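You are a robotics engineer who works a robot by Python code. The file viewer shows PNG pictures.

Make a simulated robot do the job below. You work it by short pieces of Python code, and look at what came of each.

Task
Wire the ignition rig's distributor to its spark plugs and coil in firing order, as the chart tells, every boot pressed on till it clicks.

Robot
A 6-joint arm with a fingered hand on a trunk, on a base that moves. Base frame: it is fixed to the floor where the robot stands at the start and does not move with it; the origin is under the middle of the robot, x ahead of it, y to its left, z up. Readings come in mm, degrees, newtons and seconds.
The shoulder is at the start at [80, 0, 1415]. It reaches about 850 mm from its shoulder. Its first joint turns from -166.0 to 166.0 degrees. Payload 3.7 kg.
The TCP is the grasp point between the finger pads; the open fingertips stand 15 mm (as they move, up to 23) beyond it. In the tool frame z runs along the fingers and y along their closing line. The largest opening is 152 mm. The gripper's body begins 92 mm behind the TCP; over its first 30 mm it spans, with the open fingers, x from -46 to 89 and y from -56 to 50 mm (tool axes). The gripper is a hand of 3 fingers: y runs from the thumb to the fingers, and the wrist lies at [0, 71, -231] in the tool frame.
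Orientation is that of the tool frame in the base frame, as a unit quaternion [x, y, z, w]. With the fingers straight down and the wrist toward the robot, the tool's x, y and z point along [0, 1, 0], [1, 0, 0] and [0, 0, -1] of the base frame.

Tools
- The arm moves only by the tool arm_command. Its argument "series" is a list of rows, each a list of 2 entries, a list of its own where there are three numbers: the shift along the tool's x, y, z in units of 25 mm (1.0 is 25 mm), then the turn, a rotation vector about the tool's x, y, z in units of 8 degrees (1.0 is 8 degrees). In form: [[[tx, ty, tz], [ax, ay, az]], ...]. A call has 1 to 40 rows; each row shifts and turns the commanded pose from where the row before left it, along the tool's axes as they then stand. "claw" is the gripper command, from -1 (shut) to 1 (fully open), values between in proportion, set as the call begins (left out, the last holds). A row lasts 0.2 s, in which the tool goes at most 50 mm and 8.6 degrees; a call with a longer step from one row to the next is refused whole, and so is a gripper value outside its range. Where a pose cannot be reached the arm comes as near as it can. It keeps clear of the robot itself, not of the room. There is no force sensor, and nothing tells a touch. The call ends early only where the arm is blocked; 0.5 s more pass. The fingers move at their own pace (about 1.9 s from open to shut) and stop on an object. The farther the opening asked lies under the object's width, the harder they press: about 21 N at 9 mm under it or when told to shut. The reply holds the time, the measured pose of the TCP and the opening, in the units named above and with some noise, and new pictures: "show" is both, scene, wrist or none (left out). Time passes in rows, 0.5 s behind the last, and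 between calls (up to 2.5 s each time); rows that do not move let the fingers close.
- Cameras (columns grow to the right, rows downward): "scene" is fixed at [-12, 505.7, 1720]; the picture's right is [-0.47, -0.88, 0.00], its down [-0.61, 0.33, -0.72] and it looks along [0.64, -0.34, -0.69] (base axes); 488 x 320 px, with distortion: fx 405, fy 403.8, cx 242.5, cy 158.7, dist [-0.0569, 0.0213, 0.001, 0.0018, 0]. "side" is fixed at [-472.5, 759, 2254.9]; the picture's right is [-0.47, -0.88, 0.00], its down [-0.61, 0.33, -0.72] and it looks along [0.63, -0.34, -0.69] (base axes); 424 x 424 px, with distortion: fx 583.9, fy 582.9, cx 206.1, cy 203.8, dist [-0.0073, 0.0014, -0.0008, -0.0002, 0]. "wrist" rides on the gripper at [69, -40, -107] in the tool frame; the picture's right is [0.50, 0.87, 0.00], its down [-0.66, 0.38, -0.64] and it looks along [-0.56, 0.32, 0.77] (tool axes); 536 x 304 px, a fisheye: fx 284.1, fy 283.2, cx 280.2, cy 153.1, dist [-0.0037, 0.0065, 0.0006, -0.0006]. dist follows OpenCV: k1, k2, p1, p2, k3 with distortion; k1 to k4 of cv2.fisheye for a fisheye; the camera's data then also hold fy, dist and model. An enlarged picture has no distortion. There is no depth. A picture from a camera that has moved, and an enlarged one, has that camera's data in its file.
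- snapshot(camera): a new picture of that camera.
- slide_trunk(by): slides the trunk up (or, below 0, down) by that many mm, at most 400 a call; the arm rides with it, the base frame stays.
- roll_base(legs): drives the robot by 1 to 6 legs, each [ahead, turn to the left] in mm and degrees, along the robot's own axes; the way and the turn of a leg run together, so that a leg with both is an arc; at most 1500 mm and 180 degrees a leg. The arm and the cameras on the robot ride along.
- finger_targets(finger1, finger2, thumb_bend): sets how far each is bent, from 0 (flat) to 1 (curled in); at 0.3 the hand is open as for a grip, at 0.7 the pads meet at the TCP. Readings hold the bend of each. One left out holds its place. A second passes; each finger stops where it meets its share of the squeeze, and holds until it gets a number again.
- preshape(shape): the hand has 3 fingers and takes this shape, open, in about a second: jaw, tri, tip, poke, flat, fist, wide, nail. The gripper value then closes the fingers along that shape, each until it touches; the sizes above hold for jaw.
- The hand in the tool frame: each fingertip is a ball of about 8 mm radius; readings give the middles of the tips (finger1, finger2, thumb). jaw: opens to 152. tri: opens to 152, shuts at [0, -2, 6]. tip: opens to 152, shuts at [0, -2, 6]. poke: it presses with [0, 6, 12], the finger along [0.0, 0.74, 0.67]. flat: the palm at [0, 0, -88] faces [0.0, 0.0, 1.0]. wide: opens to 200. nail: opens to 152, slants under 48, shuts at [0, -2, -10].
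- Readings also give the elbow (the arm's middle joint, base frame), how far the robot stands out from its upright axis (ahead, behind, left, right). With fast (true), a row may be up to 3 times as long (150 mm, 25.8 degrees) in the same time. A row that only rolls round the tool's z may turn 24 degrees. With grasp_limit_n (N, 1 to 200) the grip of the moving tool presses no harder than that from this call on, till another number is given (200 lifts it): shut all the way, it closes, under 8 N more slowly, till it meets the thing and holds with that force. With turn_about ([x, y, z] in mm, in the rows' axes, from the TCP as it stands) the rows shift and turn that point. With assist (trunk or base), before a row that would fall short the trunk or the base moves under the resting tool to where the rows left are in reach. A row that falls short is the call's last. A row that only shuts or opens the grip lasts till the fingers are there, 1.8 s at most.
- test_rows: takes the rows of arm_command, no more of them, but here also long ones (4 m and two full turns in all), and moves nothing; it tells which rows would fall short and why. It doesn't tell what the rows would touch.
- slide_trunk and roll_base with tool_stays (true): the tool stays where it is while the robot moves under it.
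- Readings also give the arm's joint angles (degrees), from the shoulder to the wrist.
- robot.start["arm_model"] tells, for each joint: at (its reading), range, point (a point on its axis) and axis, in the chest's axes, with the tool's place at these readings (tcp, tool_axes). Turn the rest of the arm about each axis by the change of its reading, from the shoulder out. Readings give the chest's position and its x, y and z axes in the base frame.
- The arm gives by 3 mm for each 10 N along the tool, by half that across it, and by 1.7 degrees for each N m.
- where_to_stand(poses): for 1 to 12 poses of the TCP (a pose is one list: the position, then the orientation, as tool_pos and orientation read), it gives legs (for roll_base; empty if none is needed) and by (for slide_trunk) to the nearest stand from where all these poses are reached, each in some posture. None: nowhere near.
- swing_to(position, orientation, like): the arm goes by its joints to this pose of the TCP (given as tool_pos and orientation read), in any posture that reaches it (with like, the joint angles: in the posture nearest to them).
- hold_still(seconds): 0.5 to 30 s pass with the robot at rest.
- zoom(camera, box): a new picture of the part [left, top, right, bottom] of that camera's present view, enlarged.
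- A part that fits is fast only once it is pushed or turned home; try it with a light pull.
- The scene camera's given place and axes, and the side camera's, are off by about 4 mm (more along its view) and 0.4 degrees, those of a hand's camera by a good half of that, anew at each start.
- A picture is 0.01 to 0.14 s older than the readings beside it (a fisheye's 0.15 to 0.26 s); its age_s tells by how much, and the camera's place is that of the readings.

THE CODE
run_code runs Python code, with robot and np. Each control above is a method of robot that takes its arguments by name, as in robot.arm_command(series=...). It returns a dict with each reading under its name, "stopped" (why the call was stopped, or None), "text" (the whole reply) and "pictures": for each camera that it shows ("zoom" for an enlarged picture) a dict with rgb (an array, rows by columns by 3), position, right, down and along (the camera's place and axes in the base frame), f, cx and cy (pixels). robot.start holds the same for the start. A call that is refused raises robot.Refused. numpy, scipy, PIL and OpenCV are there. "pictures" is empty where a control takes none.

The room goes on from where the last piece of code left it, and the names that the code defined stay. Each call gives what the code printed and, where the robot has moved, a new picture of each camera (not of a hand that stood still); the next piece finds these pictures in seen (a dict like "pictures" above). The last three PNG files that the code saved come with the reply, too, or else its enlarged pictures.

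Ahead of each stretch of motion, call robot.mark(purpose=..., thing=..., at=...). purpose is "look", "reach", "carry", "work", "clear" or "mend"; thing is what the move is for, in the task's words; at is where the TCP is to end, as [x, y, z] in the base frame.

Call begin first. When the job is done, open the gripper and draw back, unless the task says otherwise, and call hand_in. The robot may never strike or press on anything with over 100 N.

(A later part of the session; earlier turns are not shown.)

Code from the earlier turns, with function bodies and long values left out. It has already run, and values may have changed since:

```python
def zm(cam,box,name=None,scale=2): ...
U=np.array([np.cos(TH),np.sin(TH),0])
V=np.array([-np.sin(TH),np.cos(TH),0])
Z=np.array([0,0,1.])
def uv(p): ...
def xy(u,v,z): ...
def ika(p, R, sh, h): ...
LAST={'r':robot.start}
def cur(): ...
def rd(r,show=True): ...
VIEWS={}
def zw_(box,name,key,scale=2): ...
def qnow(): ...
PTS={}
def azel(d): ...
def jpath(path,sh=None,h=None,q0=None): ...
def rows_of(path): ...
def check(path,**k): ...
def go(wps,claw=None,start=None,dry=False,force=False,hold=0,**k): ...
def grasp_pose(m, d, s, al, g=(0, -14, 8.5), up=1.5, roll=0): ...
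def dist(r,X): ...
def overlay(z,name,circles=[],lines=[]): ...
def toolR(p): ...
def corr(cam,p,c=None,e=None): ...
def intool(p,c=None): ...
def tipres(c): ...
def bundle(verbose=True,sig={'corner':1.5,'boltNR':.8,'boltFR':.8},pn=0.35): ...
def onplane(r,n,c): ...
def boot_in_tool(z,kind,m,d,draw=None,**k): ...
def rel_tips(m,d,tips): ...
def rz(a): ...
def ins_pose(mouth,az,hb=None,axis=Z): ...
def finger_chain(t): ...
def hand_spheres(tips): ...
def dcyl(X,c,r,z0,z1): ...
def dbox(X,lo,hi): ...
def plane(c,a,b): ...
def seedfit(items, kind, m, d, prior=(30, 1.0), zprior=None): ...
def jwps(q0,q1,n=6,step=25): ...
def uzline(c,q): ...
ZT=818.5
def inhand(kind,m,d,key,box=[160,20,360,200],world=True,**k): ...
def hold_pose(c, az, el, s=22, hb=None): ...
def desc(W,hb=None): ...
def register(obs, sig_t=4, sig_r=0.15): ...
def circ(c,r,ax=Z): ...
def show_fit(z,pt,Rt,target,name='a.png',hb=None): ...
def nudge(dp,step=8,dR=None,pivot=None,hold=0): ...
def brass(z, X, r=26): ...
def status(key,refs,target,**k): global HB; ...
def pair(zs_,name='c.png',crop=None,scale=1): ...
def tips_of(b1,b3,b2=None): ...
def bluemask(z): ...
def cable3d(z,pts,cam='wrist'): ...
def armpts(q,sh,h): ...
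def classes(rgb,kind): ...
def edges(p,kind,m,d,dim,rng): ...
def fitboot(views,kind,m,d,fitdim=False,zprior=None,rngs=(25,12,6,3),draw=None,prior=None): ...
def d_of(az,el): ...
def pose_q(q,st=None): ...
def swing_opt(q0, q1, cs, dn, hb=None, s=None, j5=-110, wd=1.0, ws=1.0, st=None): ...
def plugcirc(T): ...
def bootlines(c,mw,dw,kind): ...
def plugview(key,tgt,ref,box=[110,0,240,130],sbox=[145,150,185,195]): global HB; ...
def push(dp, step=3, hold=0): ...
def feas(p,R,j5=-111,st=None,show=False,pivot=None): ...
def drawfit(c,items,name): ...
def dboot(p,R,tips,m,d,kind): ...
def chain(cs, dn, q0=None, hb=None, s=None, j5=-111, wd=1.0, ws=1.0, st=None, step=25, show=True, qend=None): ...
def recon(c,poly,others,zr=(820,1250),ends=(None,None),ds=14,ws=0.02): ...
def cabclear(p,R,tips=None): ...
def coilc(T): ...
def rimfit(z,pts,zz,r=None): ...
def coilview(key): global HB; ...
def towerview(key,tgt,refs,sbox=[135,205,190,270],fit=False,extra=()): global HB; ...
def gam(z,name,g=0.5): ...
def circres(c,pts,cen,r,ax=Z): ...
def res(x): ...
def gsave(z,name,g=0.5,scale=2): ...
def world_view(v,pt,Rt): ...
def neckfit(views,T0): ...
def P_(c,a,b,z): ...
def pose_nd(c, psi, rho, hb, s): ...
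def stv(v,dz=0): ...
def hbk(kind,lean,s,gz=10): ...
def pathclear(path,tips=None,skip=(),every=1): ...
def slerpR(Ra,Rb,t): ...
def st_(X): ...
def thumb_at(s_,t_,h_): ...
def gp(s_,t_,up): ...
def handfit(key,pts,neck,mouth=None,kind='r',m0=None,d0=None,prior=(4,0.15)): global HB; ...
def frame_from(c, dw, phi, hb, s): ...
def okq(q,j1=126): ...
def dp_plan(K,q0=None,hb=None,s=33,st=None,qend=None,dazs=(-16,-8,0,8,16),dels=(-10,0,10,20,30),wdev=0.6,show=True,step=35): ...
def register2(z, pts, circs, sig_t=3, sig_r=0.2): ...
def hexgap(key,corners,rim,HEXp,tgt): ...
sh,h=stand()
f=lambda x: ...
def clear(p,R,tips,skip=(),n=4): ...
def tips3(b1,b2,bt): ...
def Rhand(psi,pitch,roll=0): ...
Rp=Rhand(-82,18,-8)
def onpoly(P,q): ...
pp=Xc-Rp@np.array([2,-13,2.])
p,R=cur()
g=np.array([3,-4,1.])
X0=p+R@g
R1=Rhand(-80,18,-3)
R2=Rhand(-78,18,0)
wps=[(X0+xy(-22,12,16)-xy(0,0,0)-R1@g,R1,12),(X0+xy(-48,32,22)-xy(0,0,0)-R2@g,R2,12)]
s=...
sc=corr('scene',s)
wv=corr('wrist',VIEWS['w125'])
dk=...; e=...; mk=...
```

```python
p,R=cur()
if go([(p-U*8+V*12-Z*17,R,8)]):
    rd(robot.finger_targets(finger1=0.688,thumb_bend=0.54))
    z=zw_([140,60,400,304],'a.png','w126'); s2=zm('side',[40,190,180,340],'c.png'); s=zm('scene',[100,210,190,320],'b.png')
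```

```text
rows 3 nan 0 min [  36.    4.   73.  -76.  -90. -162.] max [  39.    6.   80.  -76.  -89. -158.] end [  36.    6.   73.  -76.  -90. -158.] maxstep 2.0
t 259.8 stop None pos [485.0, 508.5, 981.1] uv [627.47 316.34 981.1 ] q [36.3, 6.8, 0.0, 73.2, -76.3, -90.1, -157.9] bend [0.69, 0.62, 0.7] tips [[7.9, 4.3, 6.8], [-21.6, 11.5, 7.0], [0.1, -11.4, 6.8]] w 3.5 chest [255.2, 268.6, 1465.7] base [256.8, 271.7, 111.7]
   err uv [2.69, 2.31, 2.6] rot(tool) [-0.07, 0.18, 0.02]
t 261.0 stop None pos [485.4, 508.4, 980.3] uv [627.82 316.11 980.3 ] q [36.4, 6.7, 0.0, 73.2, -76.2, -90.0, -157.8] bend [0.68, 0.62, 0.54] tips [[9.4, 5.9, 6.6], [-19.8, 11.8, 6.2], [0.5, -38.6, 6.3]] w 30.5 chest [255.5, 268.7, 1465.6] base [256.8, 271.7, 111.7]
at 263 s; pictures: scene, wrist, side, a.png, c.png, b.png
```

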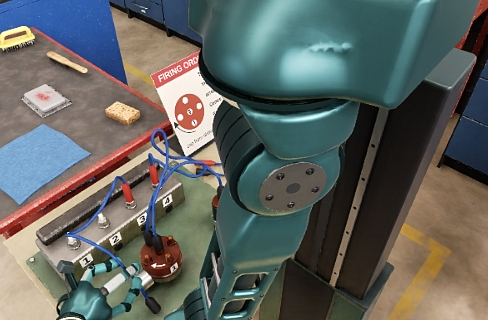

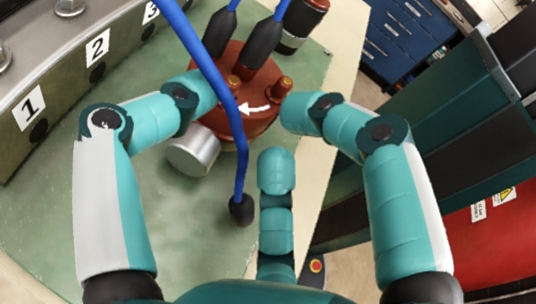

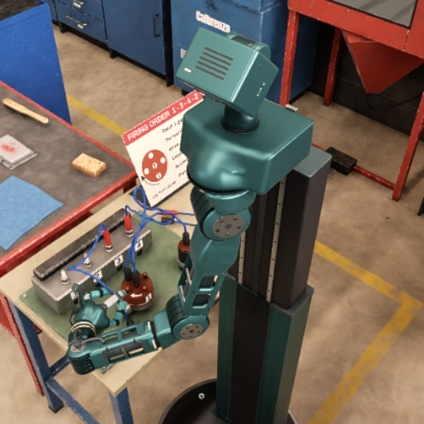

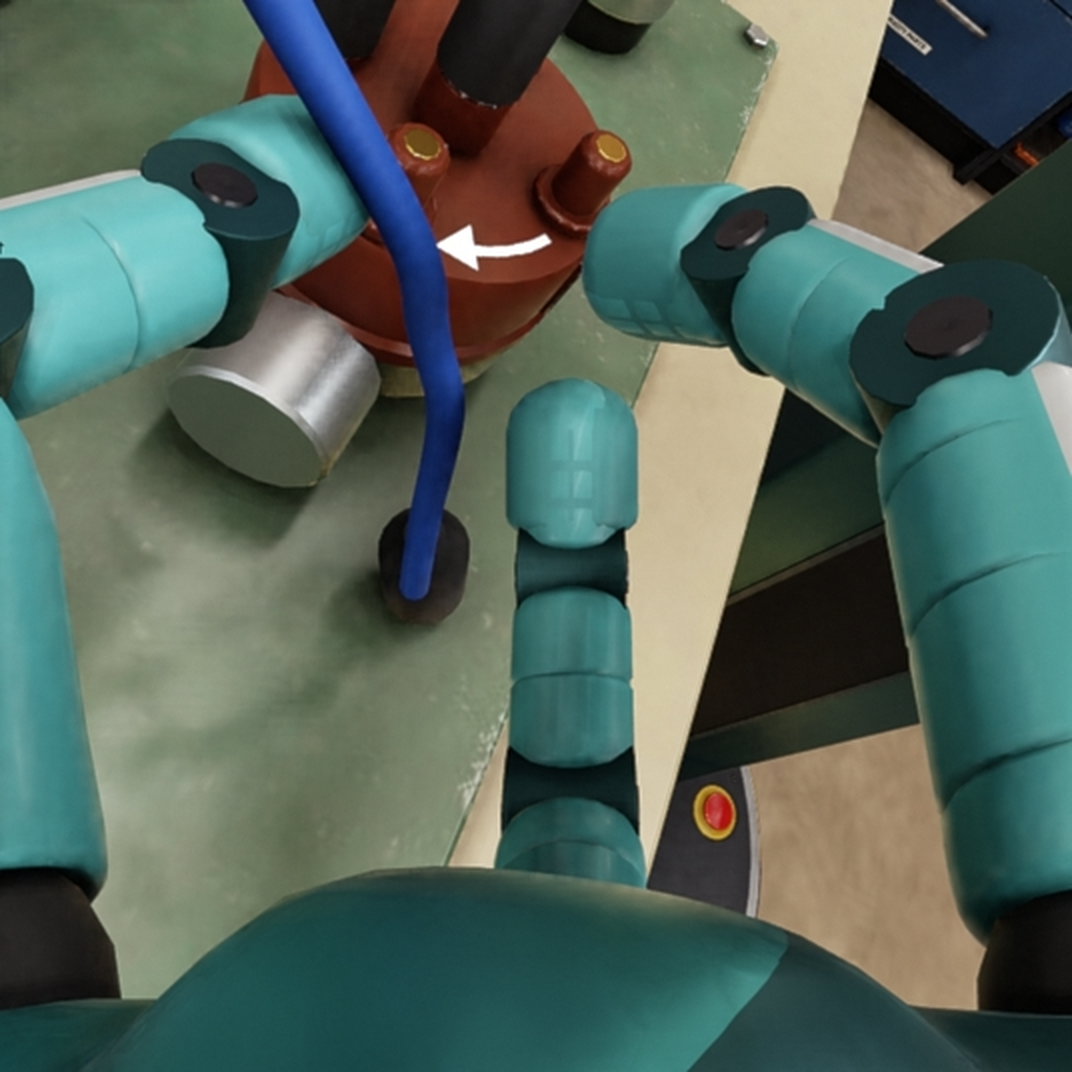

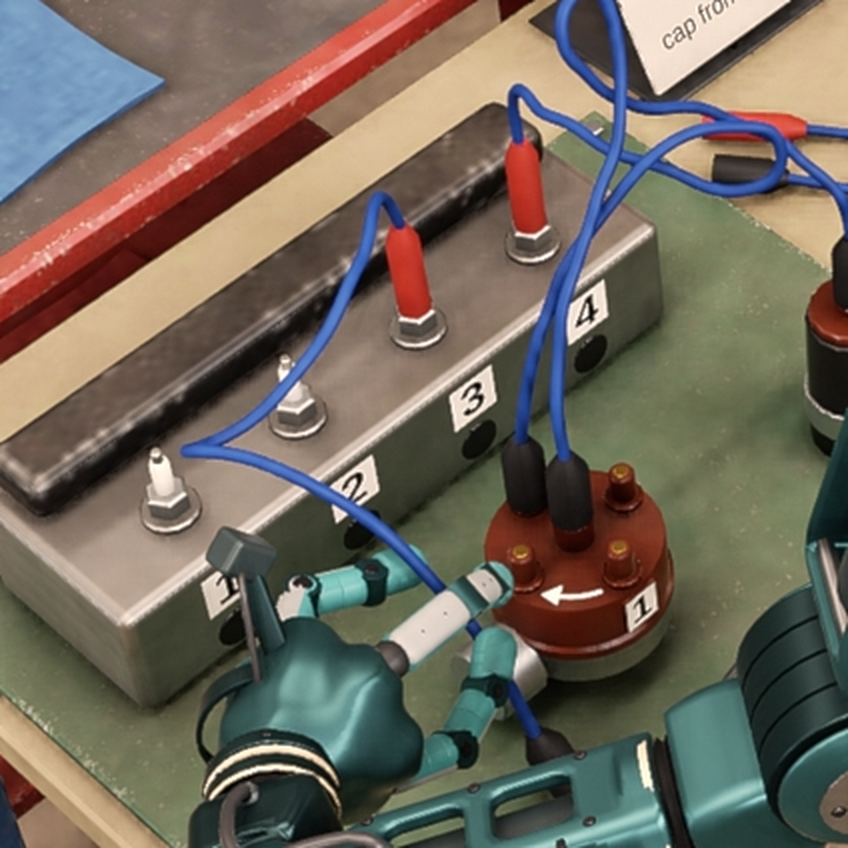

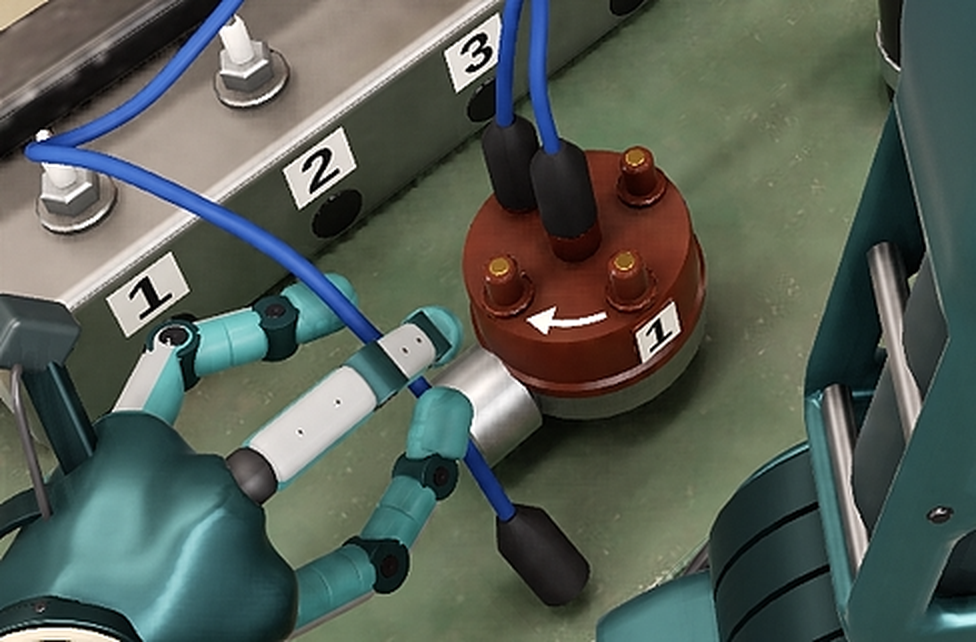

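```python
sc=corr('scene',s); wv=corr('wrist',VIEWS['w126'])
mk,dk,e=seedfit([(sc,[(498,520),(497,550),(530,595),(555,606),(582,595),(590,568),(552,514),(520,504)],(506,514),None),(wv,[(400,510),(380,545),(382,590),(398,618),(420,625),(450,612),(468,580),(468,535),(448,512)],(414,590),None)],'k',xy(600,290,828),d_of(50,70),prior=(30,1.0),zprior=(ZT+6+25,2,5))
print(uv(mk),azel(dk),e,uv(mk+dk*46.5))
drawfit(sc,[('k',mk,dk)],'b.png'); drawfit(wv,[('k',mk,dk)],'a.png')
tp=tips_of(0.688,0.54)
for psi,pitch in ((-78,25),(-78,30),(-78,35),(-85,30),(-70,30)):
    R=Rhand(psi,pitch,0); p=mk+dk*24-R@np.array([0,-16,9.5]); d_t=R.T@dk
    print(psi,pitch,[q.round().tolist() for q in ika(p,R,sh,h) if q[4]<0],'lean',np.degrees(np.arcsin(-d_t[2])).round(),'yaw',np.degrees(np.arctan2(d_t[1],d_t[0])).round(),clear(p,R,tp,n=3),dboot(p,R,tp,mk,dk,'k'))
```

```text
[600.81 290.89 824.49] (41.9, 68.4) 4.78 [613.54 302.33 867.72]
-78 25 [[33.0, 12.0, 39.0, -73.0, -81.0, -125.0]] lean 34.0 yaw -23.0 {'board': -2.9, 'table': 3.1, 'vac': 8.9} 0.9
-78 30 [[35.0, 6.0, 53.0, -70.0, -79.0, -130.0]] lean 39.0 yaw -24.0 {'board': -0.4, 'table': 5.6, 'vac': 8.5} 1.3
-78 35 [[36.0, 2.0, 62.0, -67.0, -77.0, -134.0]] lean 43.0 yaw -26.0 {'board': 2.2, 'vac': 8.1, 'table': 8.2} 1.2
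-85 30 [[37.0, 12.0, 45.0, -68.0, -82.0, -126.0]] lean 41.0 yaw -23.0 {'board': -0.4, 'table': 5.6, 'vac': 5.7} 1.7
-70 30 [[32.0, 1.0, 60.0, -72.0, -75.0, -133.0]] lean 36.0 yaw -25.0 {'board': -0.4, 'table': 5.6, 'vac': 11.4} 0.8
at 263 s; pictures: b.png, a.png
```

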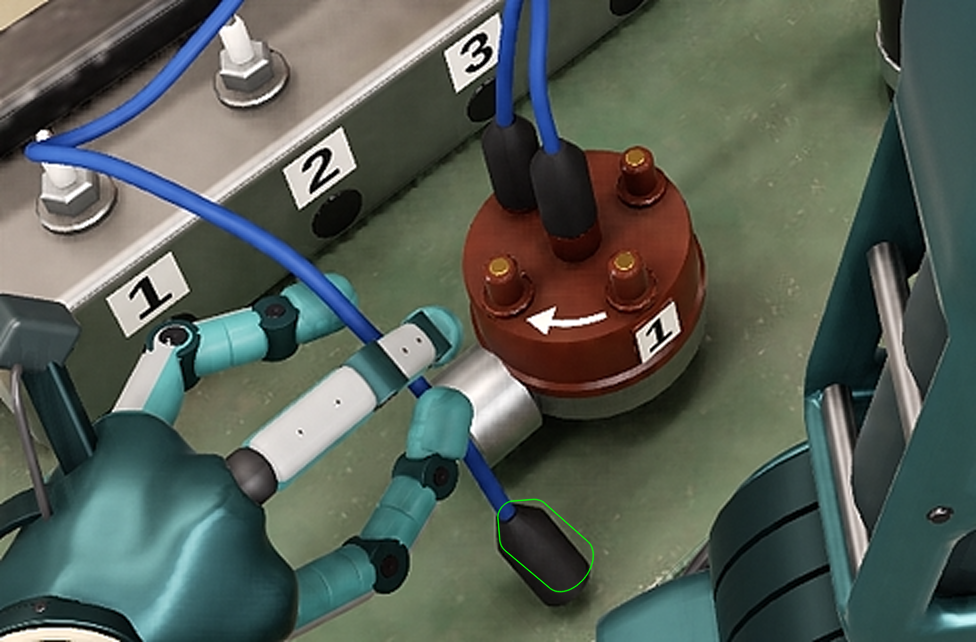

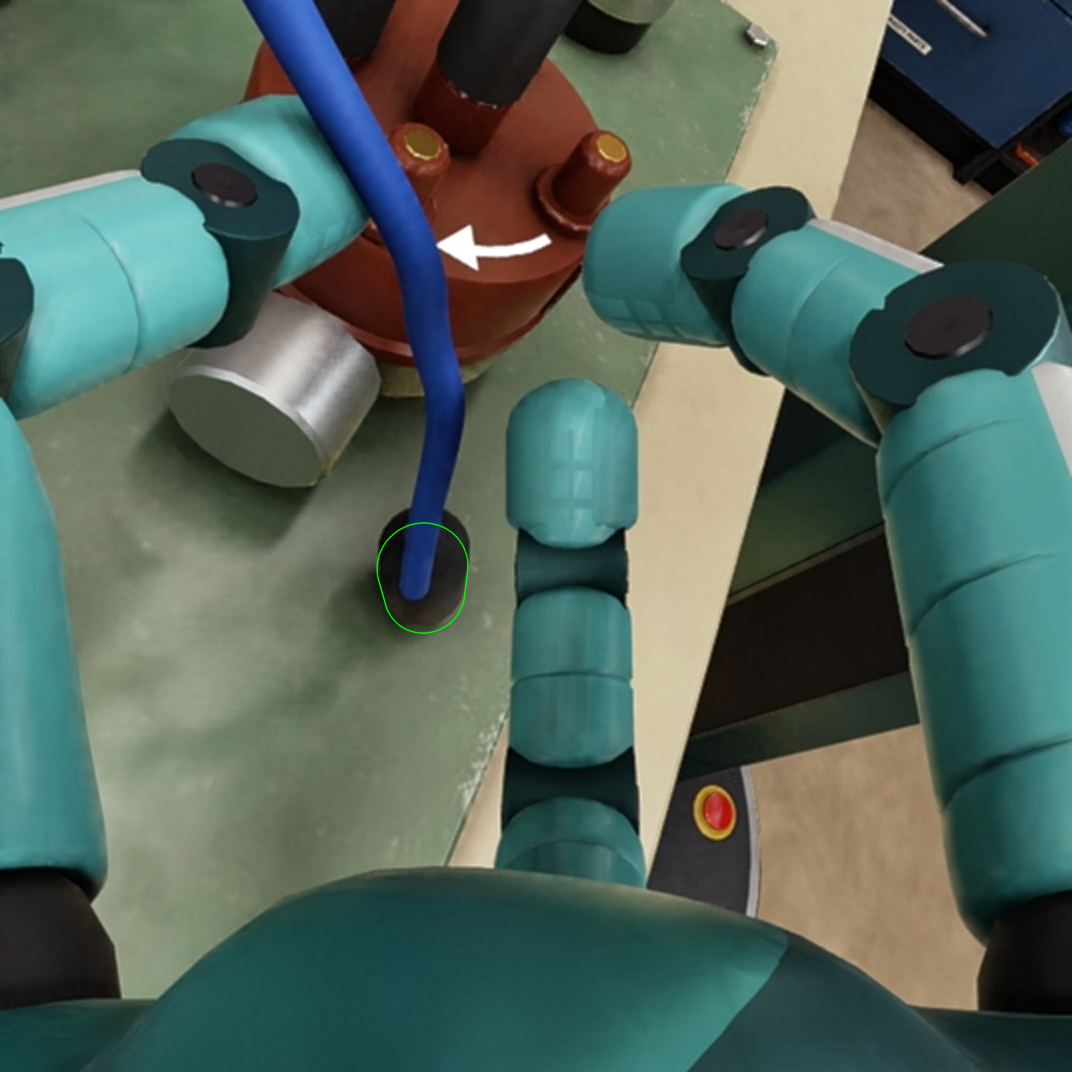

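```python
z=zw_([190,70,320,240],'a.png','w127'); s=zm('scene',[130,285,175,320],'b.png'); VIEWS['s127']=s
pt,Rt=register([(z,n,*brass(z,PTS[n])[0]) for n in ('T3','T1')],sig_t=3)
```

```text
reg shift uv [-0.28, -0.18, -0.15] rot [-0.01, 0.01, 0.01] res [0.06, 0.06]
at 267 s; pictures: a.png, b.png
```

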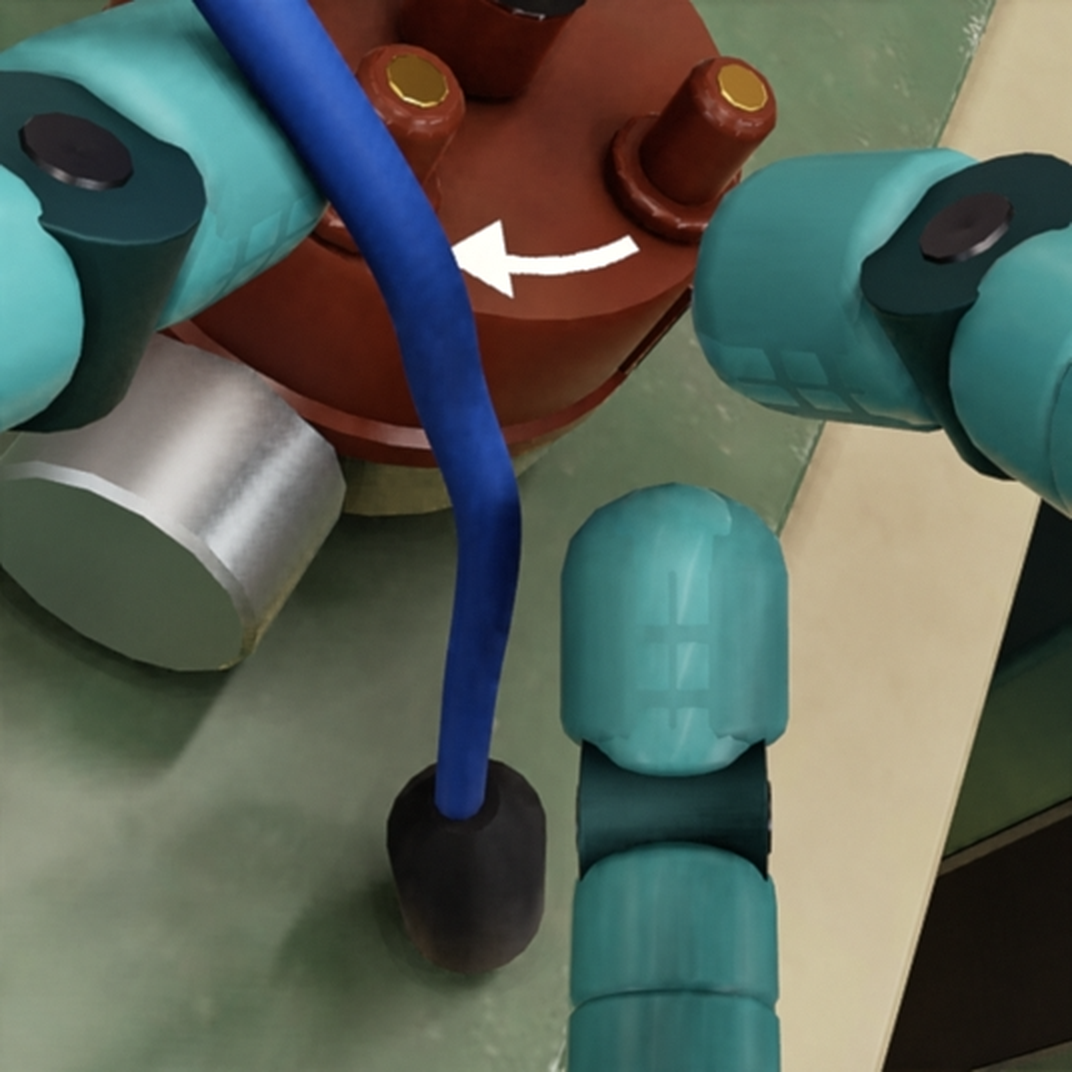

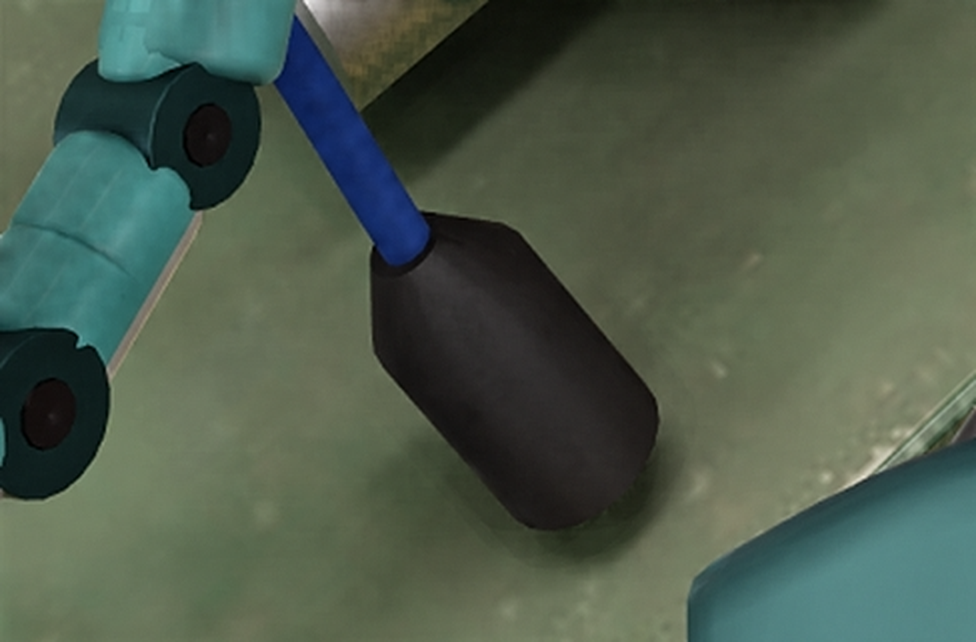

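```python
sc=corr('scene',VIEWS['s127']); wv=corr('wrist',VIEWS['w127'])
mk,dk,e=seedfit([(sc,[(371,255),(374,350),(440,435),(515,520),(550,532),(600,515),(645,470),(660,415),(590,315),(515,228),(425,211)],(402,245),None),(wv,[(430,764),(395,800),(387,845),(403,920),(430,962),(470,974),(515,960),(543,915),(547,830),(528,783),(495,760)],(463,803),None)],'k',xy(598,300,830),d_of(20,75),prior=(30,1.0))
print(uv(mk),azel(dk),e,uv(mk+dk*46.5))
drawfit(sc,[('k',mk,dk)],'b.png'); drawfit(wv,[('k',mk,dk)],'a.png')
tp=tips_of(0.688,0.54)
for psi in (-70,-80):
  for lean in (28,33):
    hb=hbk('k',lean,23,9.5); hb['m'][1]=-16
    p,R=ins_pose(mk,psi,hb,axis=dk)
    print(psi,lean,[q.round().tolist() for q in ika(p,R,sh,h) if q[4]<0],azel(R[:,2]),clear(p,R,tp,n=3),dboot(p,R,tp,mk,dk,'k'))
```

```text
[591.88 298.85 835.91] (21.7, 67.1) 0.54 [608.71 305.56 878.74]
-70 28 [[36.0, 5.0, 61.0, -57.0, -78.0, -161.0]] (-81.4, -25.0) {'board': 16.3, 'vac': 20.7, 'table': 22.3} 2.0
-70 33 [[39.0, 4.0, 67.0, -53.0, -78.0, -164.0]] (-83.8, -29.5) {'board': 16.8, 'vac': 20.4, 'table': 22.8} 2.1
-80 28 [[38.0, 15.0, 43.0, -58.0, -81.0, -152.0]] (-89.4, -21.6) {'board': 16.0, 'vac': 17.2, 'table': 22.0} 2.0
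-80 33 [[40.0, 12.0, 53.0, -54.0, -81.0, -155.0]] (-91.7, -26.1) {'board': 16.6, 'vac': 16.8, 'table': 22.6} 2.1
at 267 s; pictures: b.png, a.png
```

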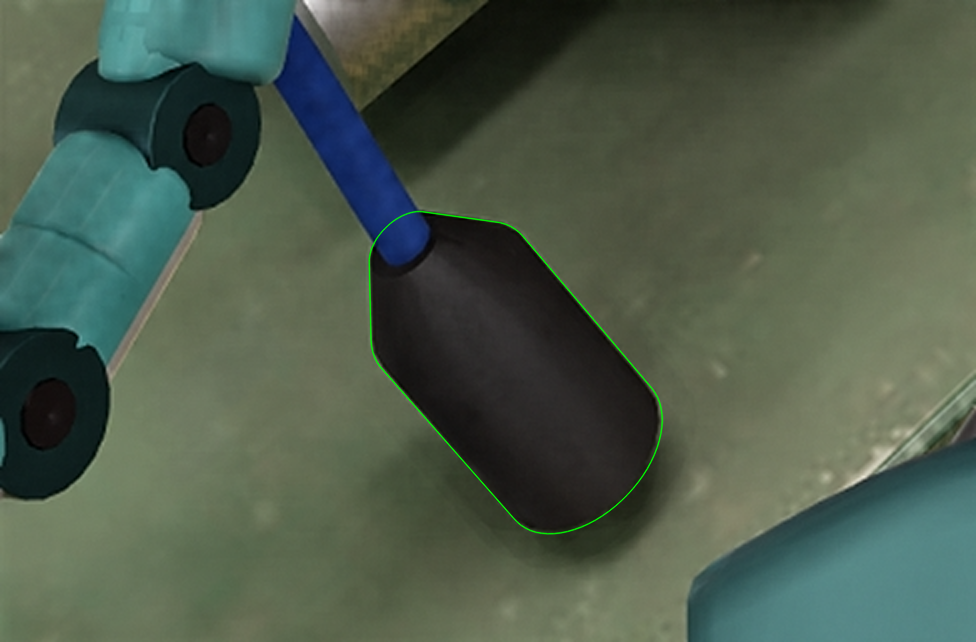

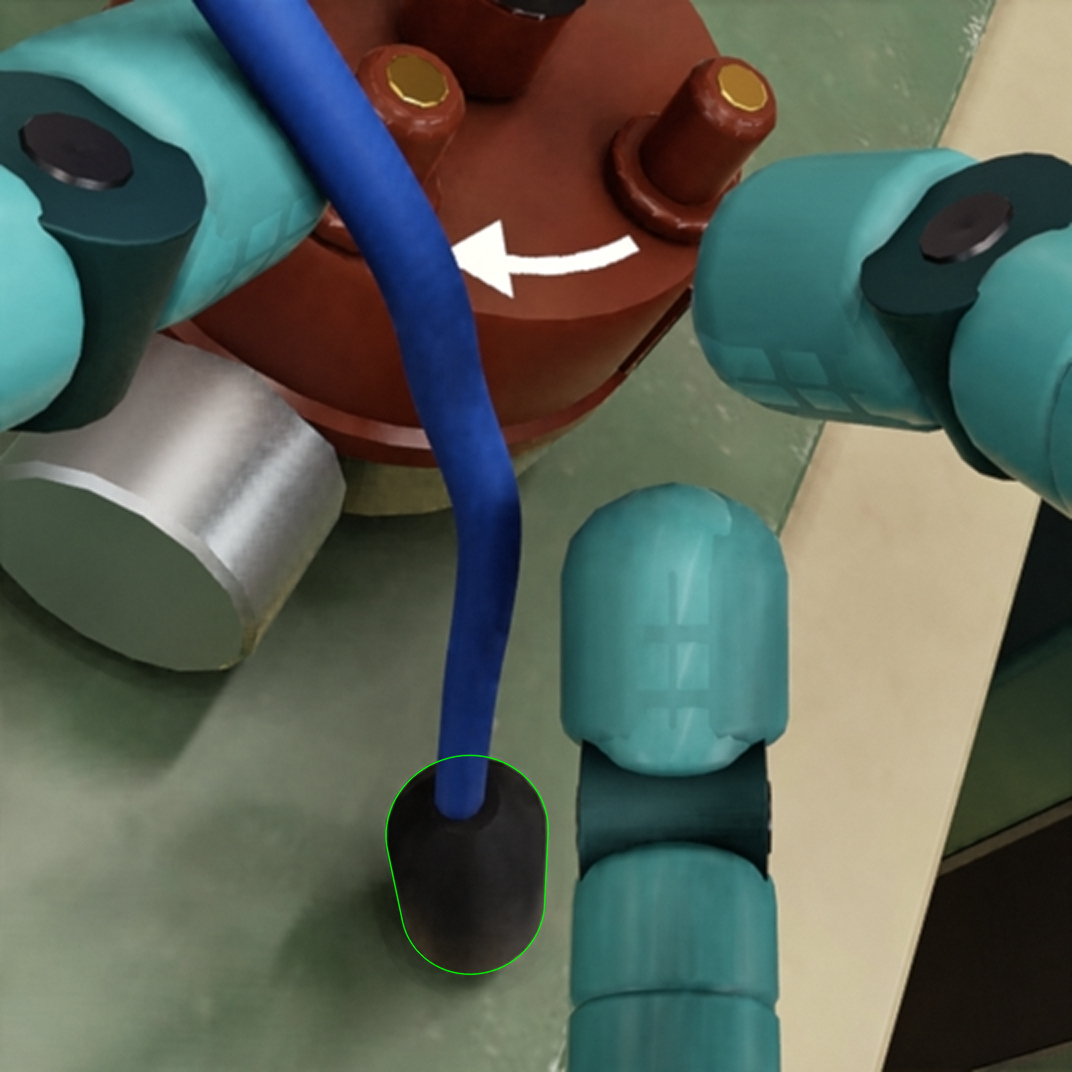

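```python
hb=hbk('k',30,23,9.5); hb['m'][1]=-17
m0=mk.copy(); m0[2]=829; d0=d_of(22,71)
pg,Rg=ins_pose(m0,-73,hb,axis=d0); p,R=cur()
wps=[(p-Z*18-U*10,R,12),(pg+d0*75,slerpR(R,Rg,0.7),18),(pg+d0*35,Rg,14)]
robot.mark(purpose='reach',thing='black boot of lead 3',at=pg.tolist())
path=go(wps,dry=True); print(pathclear(path))
if path:
    go(wps); rd(robot.finger_targets(finger2=0.685))
    z=zw_([160,40,360,220],'a.png','w128'); s=zm('scene',[110,260,190,320],'b.png'); VIEWS['s128']=s; s2=zm('side',[40,190,180,350],'c.png')
```

```text
rows 7 nan 0 min [  35.    5.   69.  -76.  -90. -163.] max [  37.    7.   74.  -57.  -82. -154.] end [  37.    5.   69.  -57.  -82. -162.] maxstep 6.0
[('vac', (17.7, 7)), ('cab_d', (36, 7)), ('board', (43.8, 7)), ('chart', (44.0, 0)), ('cap', (45.3, 5)), ('T3', (47.8, 4)), ('table', (49.8, 7))]
rows 7 nan 0 min [  35.    5.   69.  -76.  -90. -163.] max [  37.    7.   74.  -57.  -82. -154.] end [  37.    5.   69.  -57.  -82. -162.] maxstep 6.0
t 269.8 stop None pos [453.7, 487.3, 891.9] uv [590.88 306.87 891.9 ] q [37.3, 4.3, 0.0, 68.9, -56.9, -82.3, -162.6] bend [0.68, 0.62, 0.54] tips [[9.4, 5.9, 6.6], [-19.8, 11.8, 6.2], [0.5, -38.6, 6.3]] w 30.6 chest [255.6, 268.6, 1465.6] base [256.8, 271.7, 111.7]
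   err uv [-2.09, -2.78, -1.73] rot(tool) [-0.2, 0.0, -0.43]
t 270.7 stop None pos [453.7, 487.5, 892.3] uv [590.94 307.06 892.3 ] q [37.3, 4.2, 0.0, 69.1, -57.0, -82.3, -162.6] bend [0.68, 0.68, 0.54] tips [[9.4, 5.9, 6.6], [-10.6, 6.0, 7.2], [0.5, -38.6, 6.3]] w 30.6 chest [255.4, 268.7, 1465.6] base [256.8, 271.7, 111.7]
at 271 s; pictures: scene, wrist, side, a.png, b.png, c.png
```

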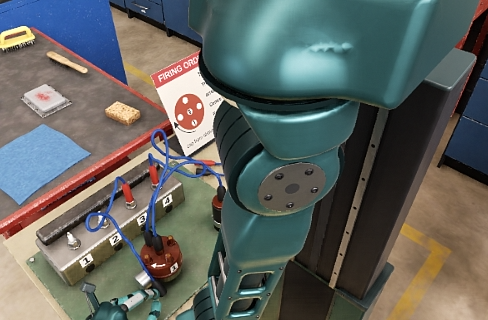

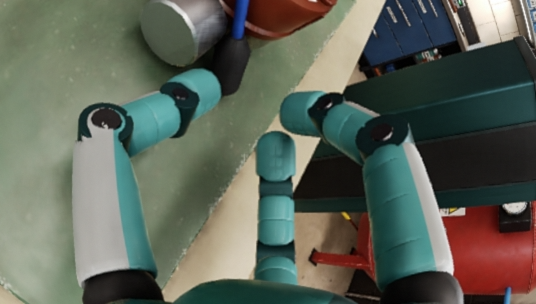

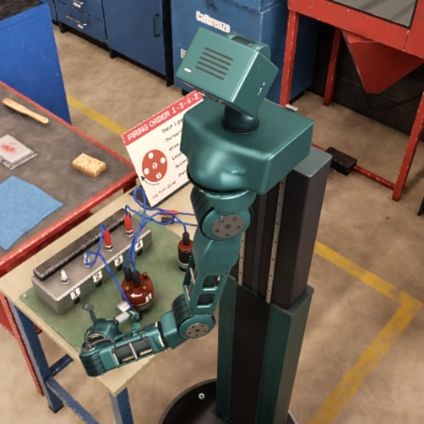

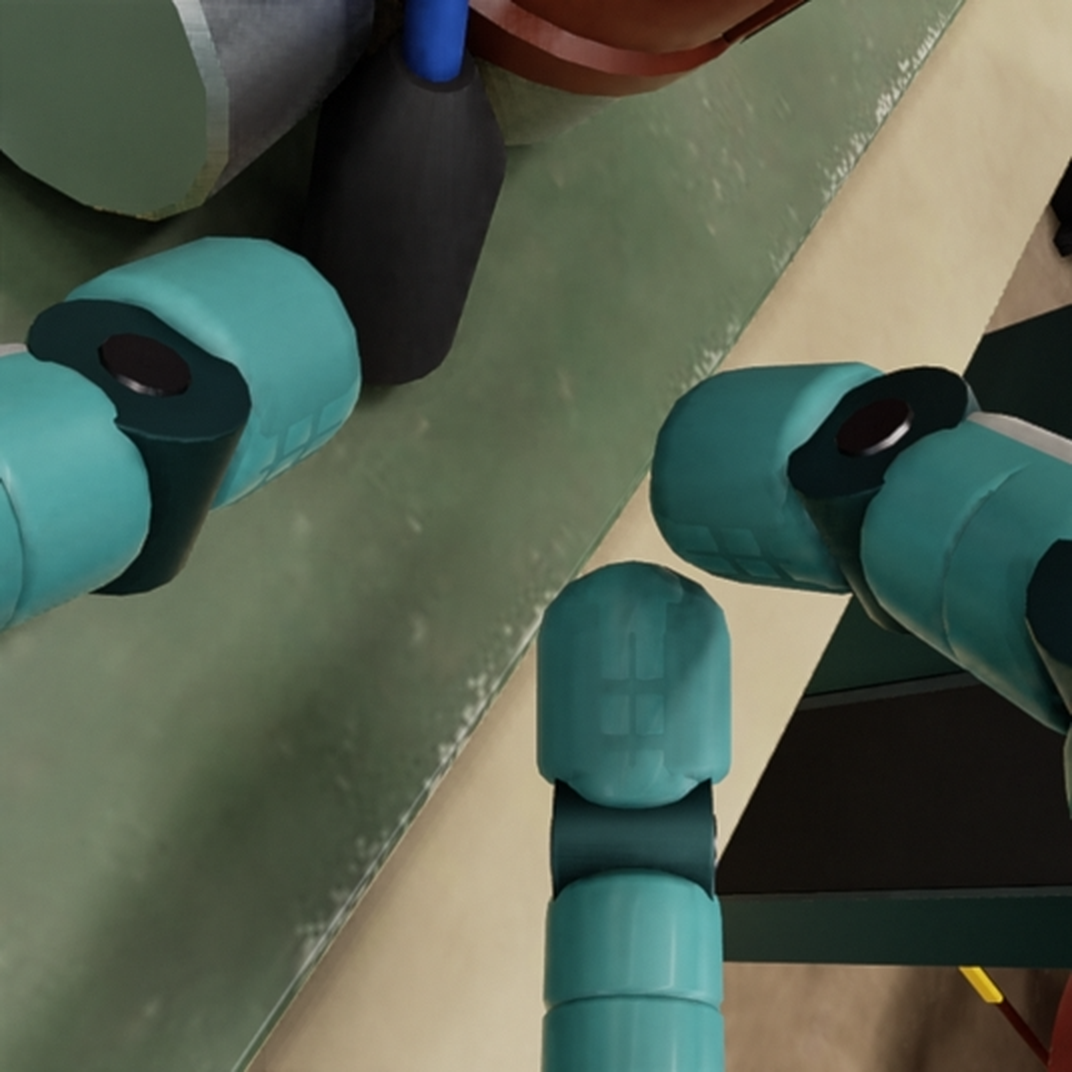

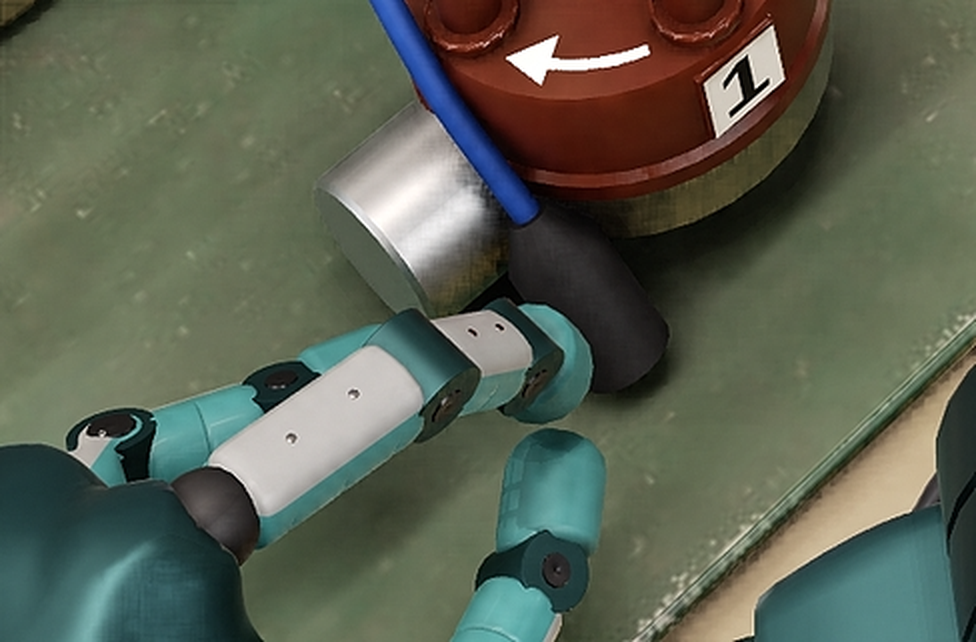

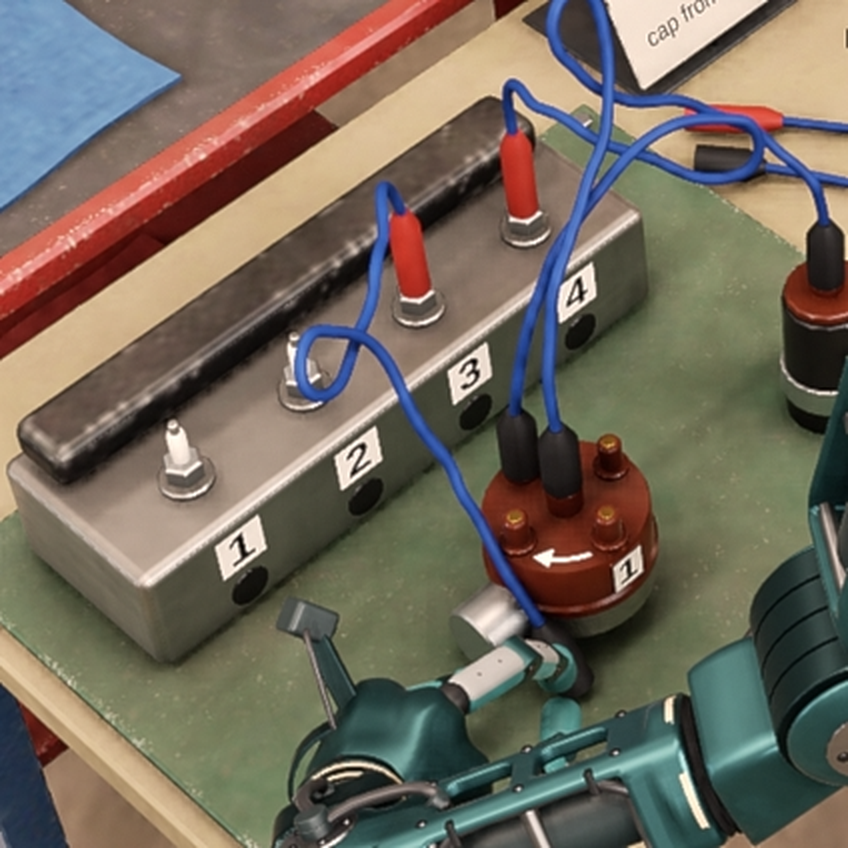

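```python
p,R=cur()
Rp=Rhand(-82,18,-8); Xc=xy(696,268.5,974); pp=Xc-Rp@np.array([2,-13,-8.])
tp=tips3(0.688,0.62,0.54)
wps=[(p+V*15+Z*25,R,25),(xy(650,335,965),slerpR(R,Rp,0.7),35),(pp+V*50-U*6,Rp,25),(pp,Rp,16)]
path=go(wps,dry=True); print(pathclear(path,tips=tp))
robot.mark(purpose='mend',thing='lead 3 cable, to guide its black boot out of the nook',at=pp.tolist())
if path:
    go(wps[:3]); rd(robot.finger_targets(finger1=0.695,finger2=0.61))
    z=zw_([140,0,400,220],'a.png','w129'); s=zm('scene',[100,210,190,300],'b.png'); VIEWS['s129']=s
```

```text
rows 9 nan 0 min [  37.    4.   64.  -73.  -87. -167.] max [  52.   14.   73.  -57.  -77. -163.] end [  52.    8.   71.  -73.  -77. -167.] maxstep 4.0
[('cab_d', (6, 9)), ('T3', (6.4, 9)), ('vac', (16.9, 0)), ('TC', (17.6, 9)), ('cab_b', (22, 9)), ('cab_e', (26, 9)), ('T4', (26.6, 9))]
rows 5 nan 0 min [  37.    4.   63.  -72.  -87. -166.] max [  45.   14.   73.  -57.  -82. -163.] end [  45.   14.   63.  -72.  -83. -163.] maxstep 5.0
t 272.2 stop None pos [538.3, 517.8, 973.4] uv [680.81 307.22 973.4 ] q [45.6, 14.1, 0.0, 63.8, -72.3, -82.4, -163.5] bend [0.68, 0.68, 0.54] tips [[9.4, 5.9, 6.6], [-10.0, 5.6, 5.8], [0.5, -38.6, 6.3]] w 30.6 chest [255.8, 268.4, 1465.6] base [256.8, 271.6, 111.7]
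   err uv [2.78, -1.96, 2.04] rot(tool) [0.07, -0.34, 0.27]
t 273.1 stop None pos [537.9, 517.4, 972.3] uv [680.3  306.98 972.3 ] q [45.5, 14.0, 0.0, 63.8, -72.3, -82.4, -163.4] bend [0.69, 0.61, 0.54] tips [[9.3, 5.7, 6.4], [-21.7, 12.5, 6.2], [0.5, -38.6, 6.3]] w 30.1 chest [255.4, 268.8, 1465.6] base [256.8, 271.7, 111.7]
at 273 s; pictures: scene, wrist, side, a.png, b.png
```

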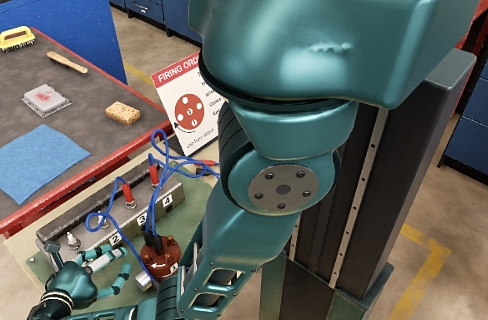

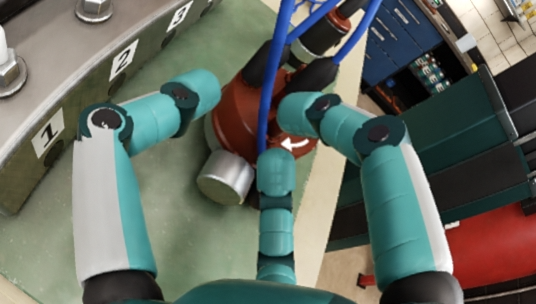

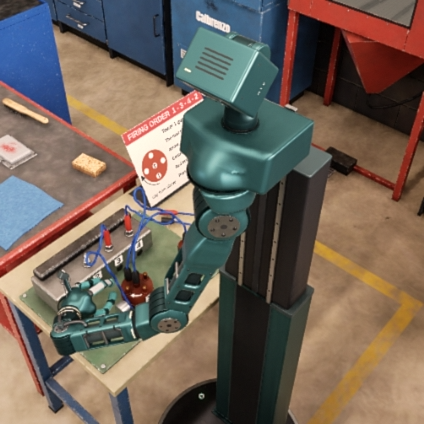

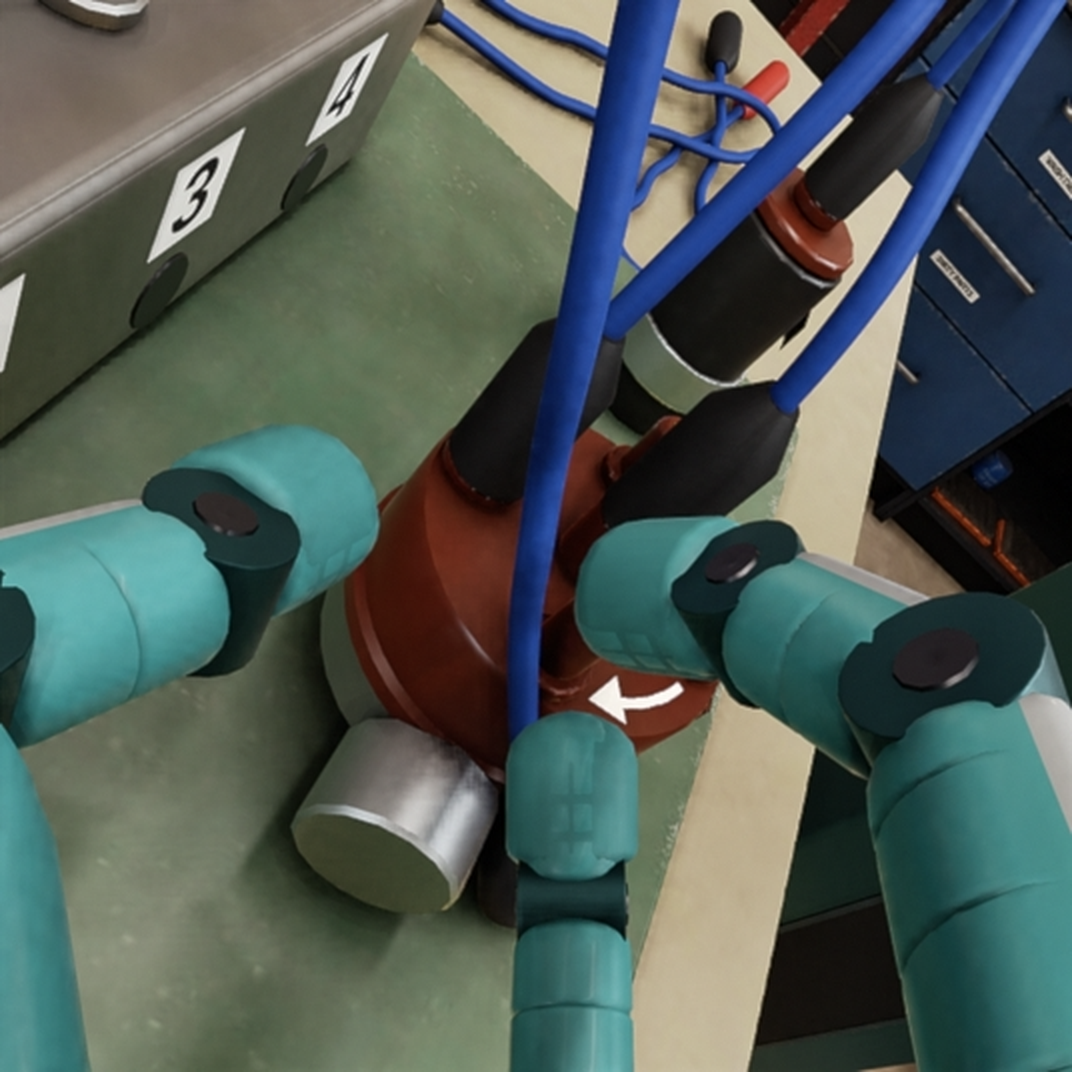

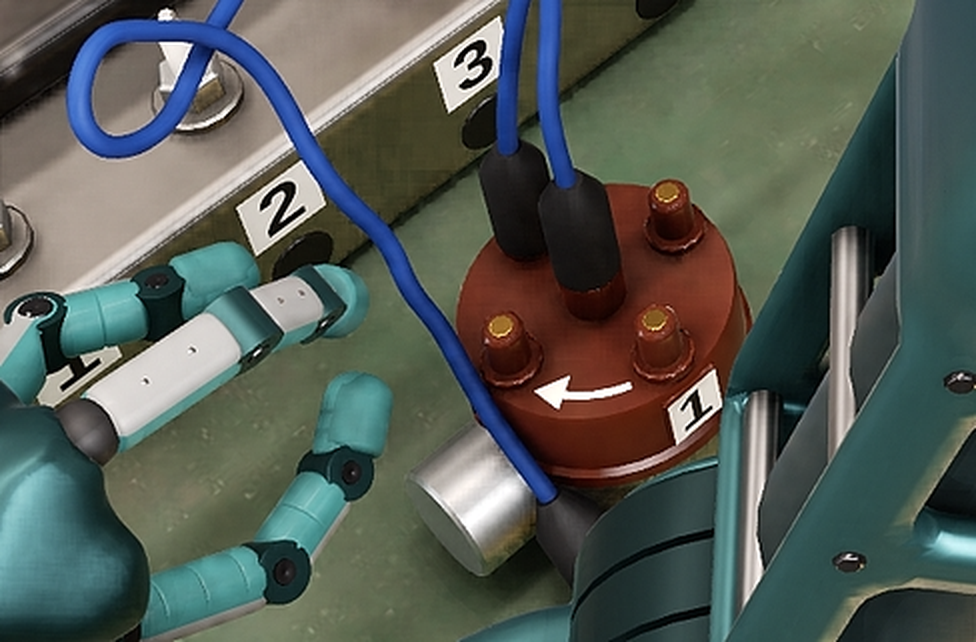

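```python
import inspect
rd(LAST['r'])
print('pp',uv(pp))
z1=zm('scene',[120,20,380,260],'a.png',2)
z2=zw_([0,0,536,304],'b.png','w0',2)
z3=zm('side',[120,110,300,290],'c.png',2)
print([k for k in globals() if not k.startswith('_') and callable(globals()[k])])
```

```text
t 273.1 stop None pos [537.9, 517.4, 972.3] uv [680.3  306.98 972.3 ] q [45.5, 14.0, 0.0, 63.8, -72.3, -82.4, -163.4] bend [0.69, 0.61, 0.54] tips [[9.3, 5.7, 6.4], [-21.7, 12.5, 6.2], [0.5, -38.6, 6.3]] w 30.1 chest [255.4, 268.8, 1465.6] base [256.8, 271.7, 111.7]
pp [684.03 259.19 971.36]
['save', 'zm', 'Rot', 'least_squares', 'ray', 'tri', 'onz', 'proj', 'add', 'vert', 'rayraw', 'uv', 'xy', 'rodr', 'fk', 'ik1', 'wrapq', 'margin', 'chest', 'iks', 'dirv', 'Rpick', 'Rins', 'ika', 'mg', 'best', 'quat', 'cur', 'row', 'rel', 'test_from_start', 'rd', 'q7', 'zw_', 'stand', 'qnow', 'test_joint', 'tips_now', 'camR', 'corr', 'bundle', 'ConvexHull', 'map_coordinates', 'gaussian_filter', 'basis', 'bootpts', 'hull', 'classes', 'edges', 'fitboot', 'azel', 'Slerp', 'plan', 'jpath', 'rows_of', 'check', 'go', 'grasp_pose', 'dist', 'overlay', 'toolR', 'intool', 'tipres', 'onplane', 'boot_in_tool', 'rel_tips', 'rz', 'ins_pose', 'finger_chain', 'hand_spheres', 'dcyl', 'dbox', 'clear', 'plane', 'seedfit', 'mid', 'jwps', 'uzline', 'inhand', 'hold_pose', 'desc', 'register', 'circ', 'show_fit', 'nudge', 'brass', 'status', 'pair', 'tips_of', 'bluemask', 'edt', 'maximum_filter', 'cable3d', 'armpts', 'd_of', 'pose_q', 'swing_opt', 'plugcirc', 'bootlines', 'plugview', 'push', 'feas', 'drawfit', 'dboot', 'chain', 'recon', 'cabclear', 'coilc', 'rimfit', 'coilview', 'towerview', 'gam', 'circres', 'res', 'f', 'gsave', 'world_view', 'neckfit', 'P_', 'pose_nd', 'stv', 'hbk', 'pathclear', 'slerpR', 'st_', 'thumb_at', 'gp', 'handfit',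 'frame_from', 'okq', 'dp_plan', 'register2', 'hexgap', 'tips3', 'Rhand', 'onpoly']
at 273 s; pictures: a.png, b.png, c.png
```

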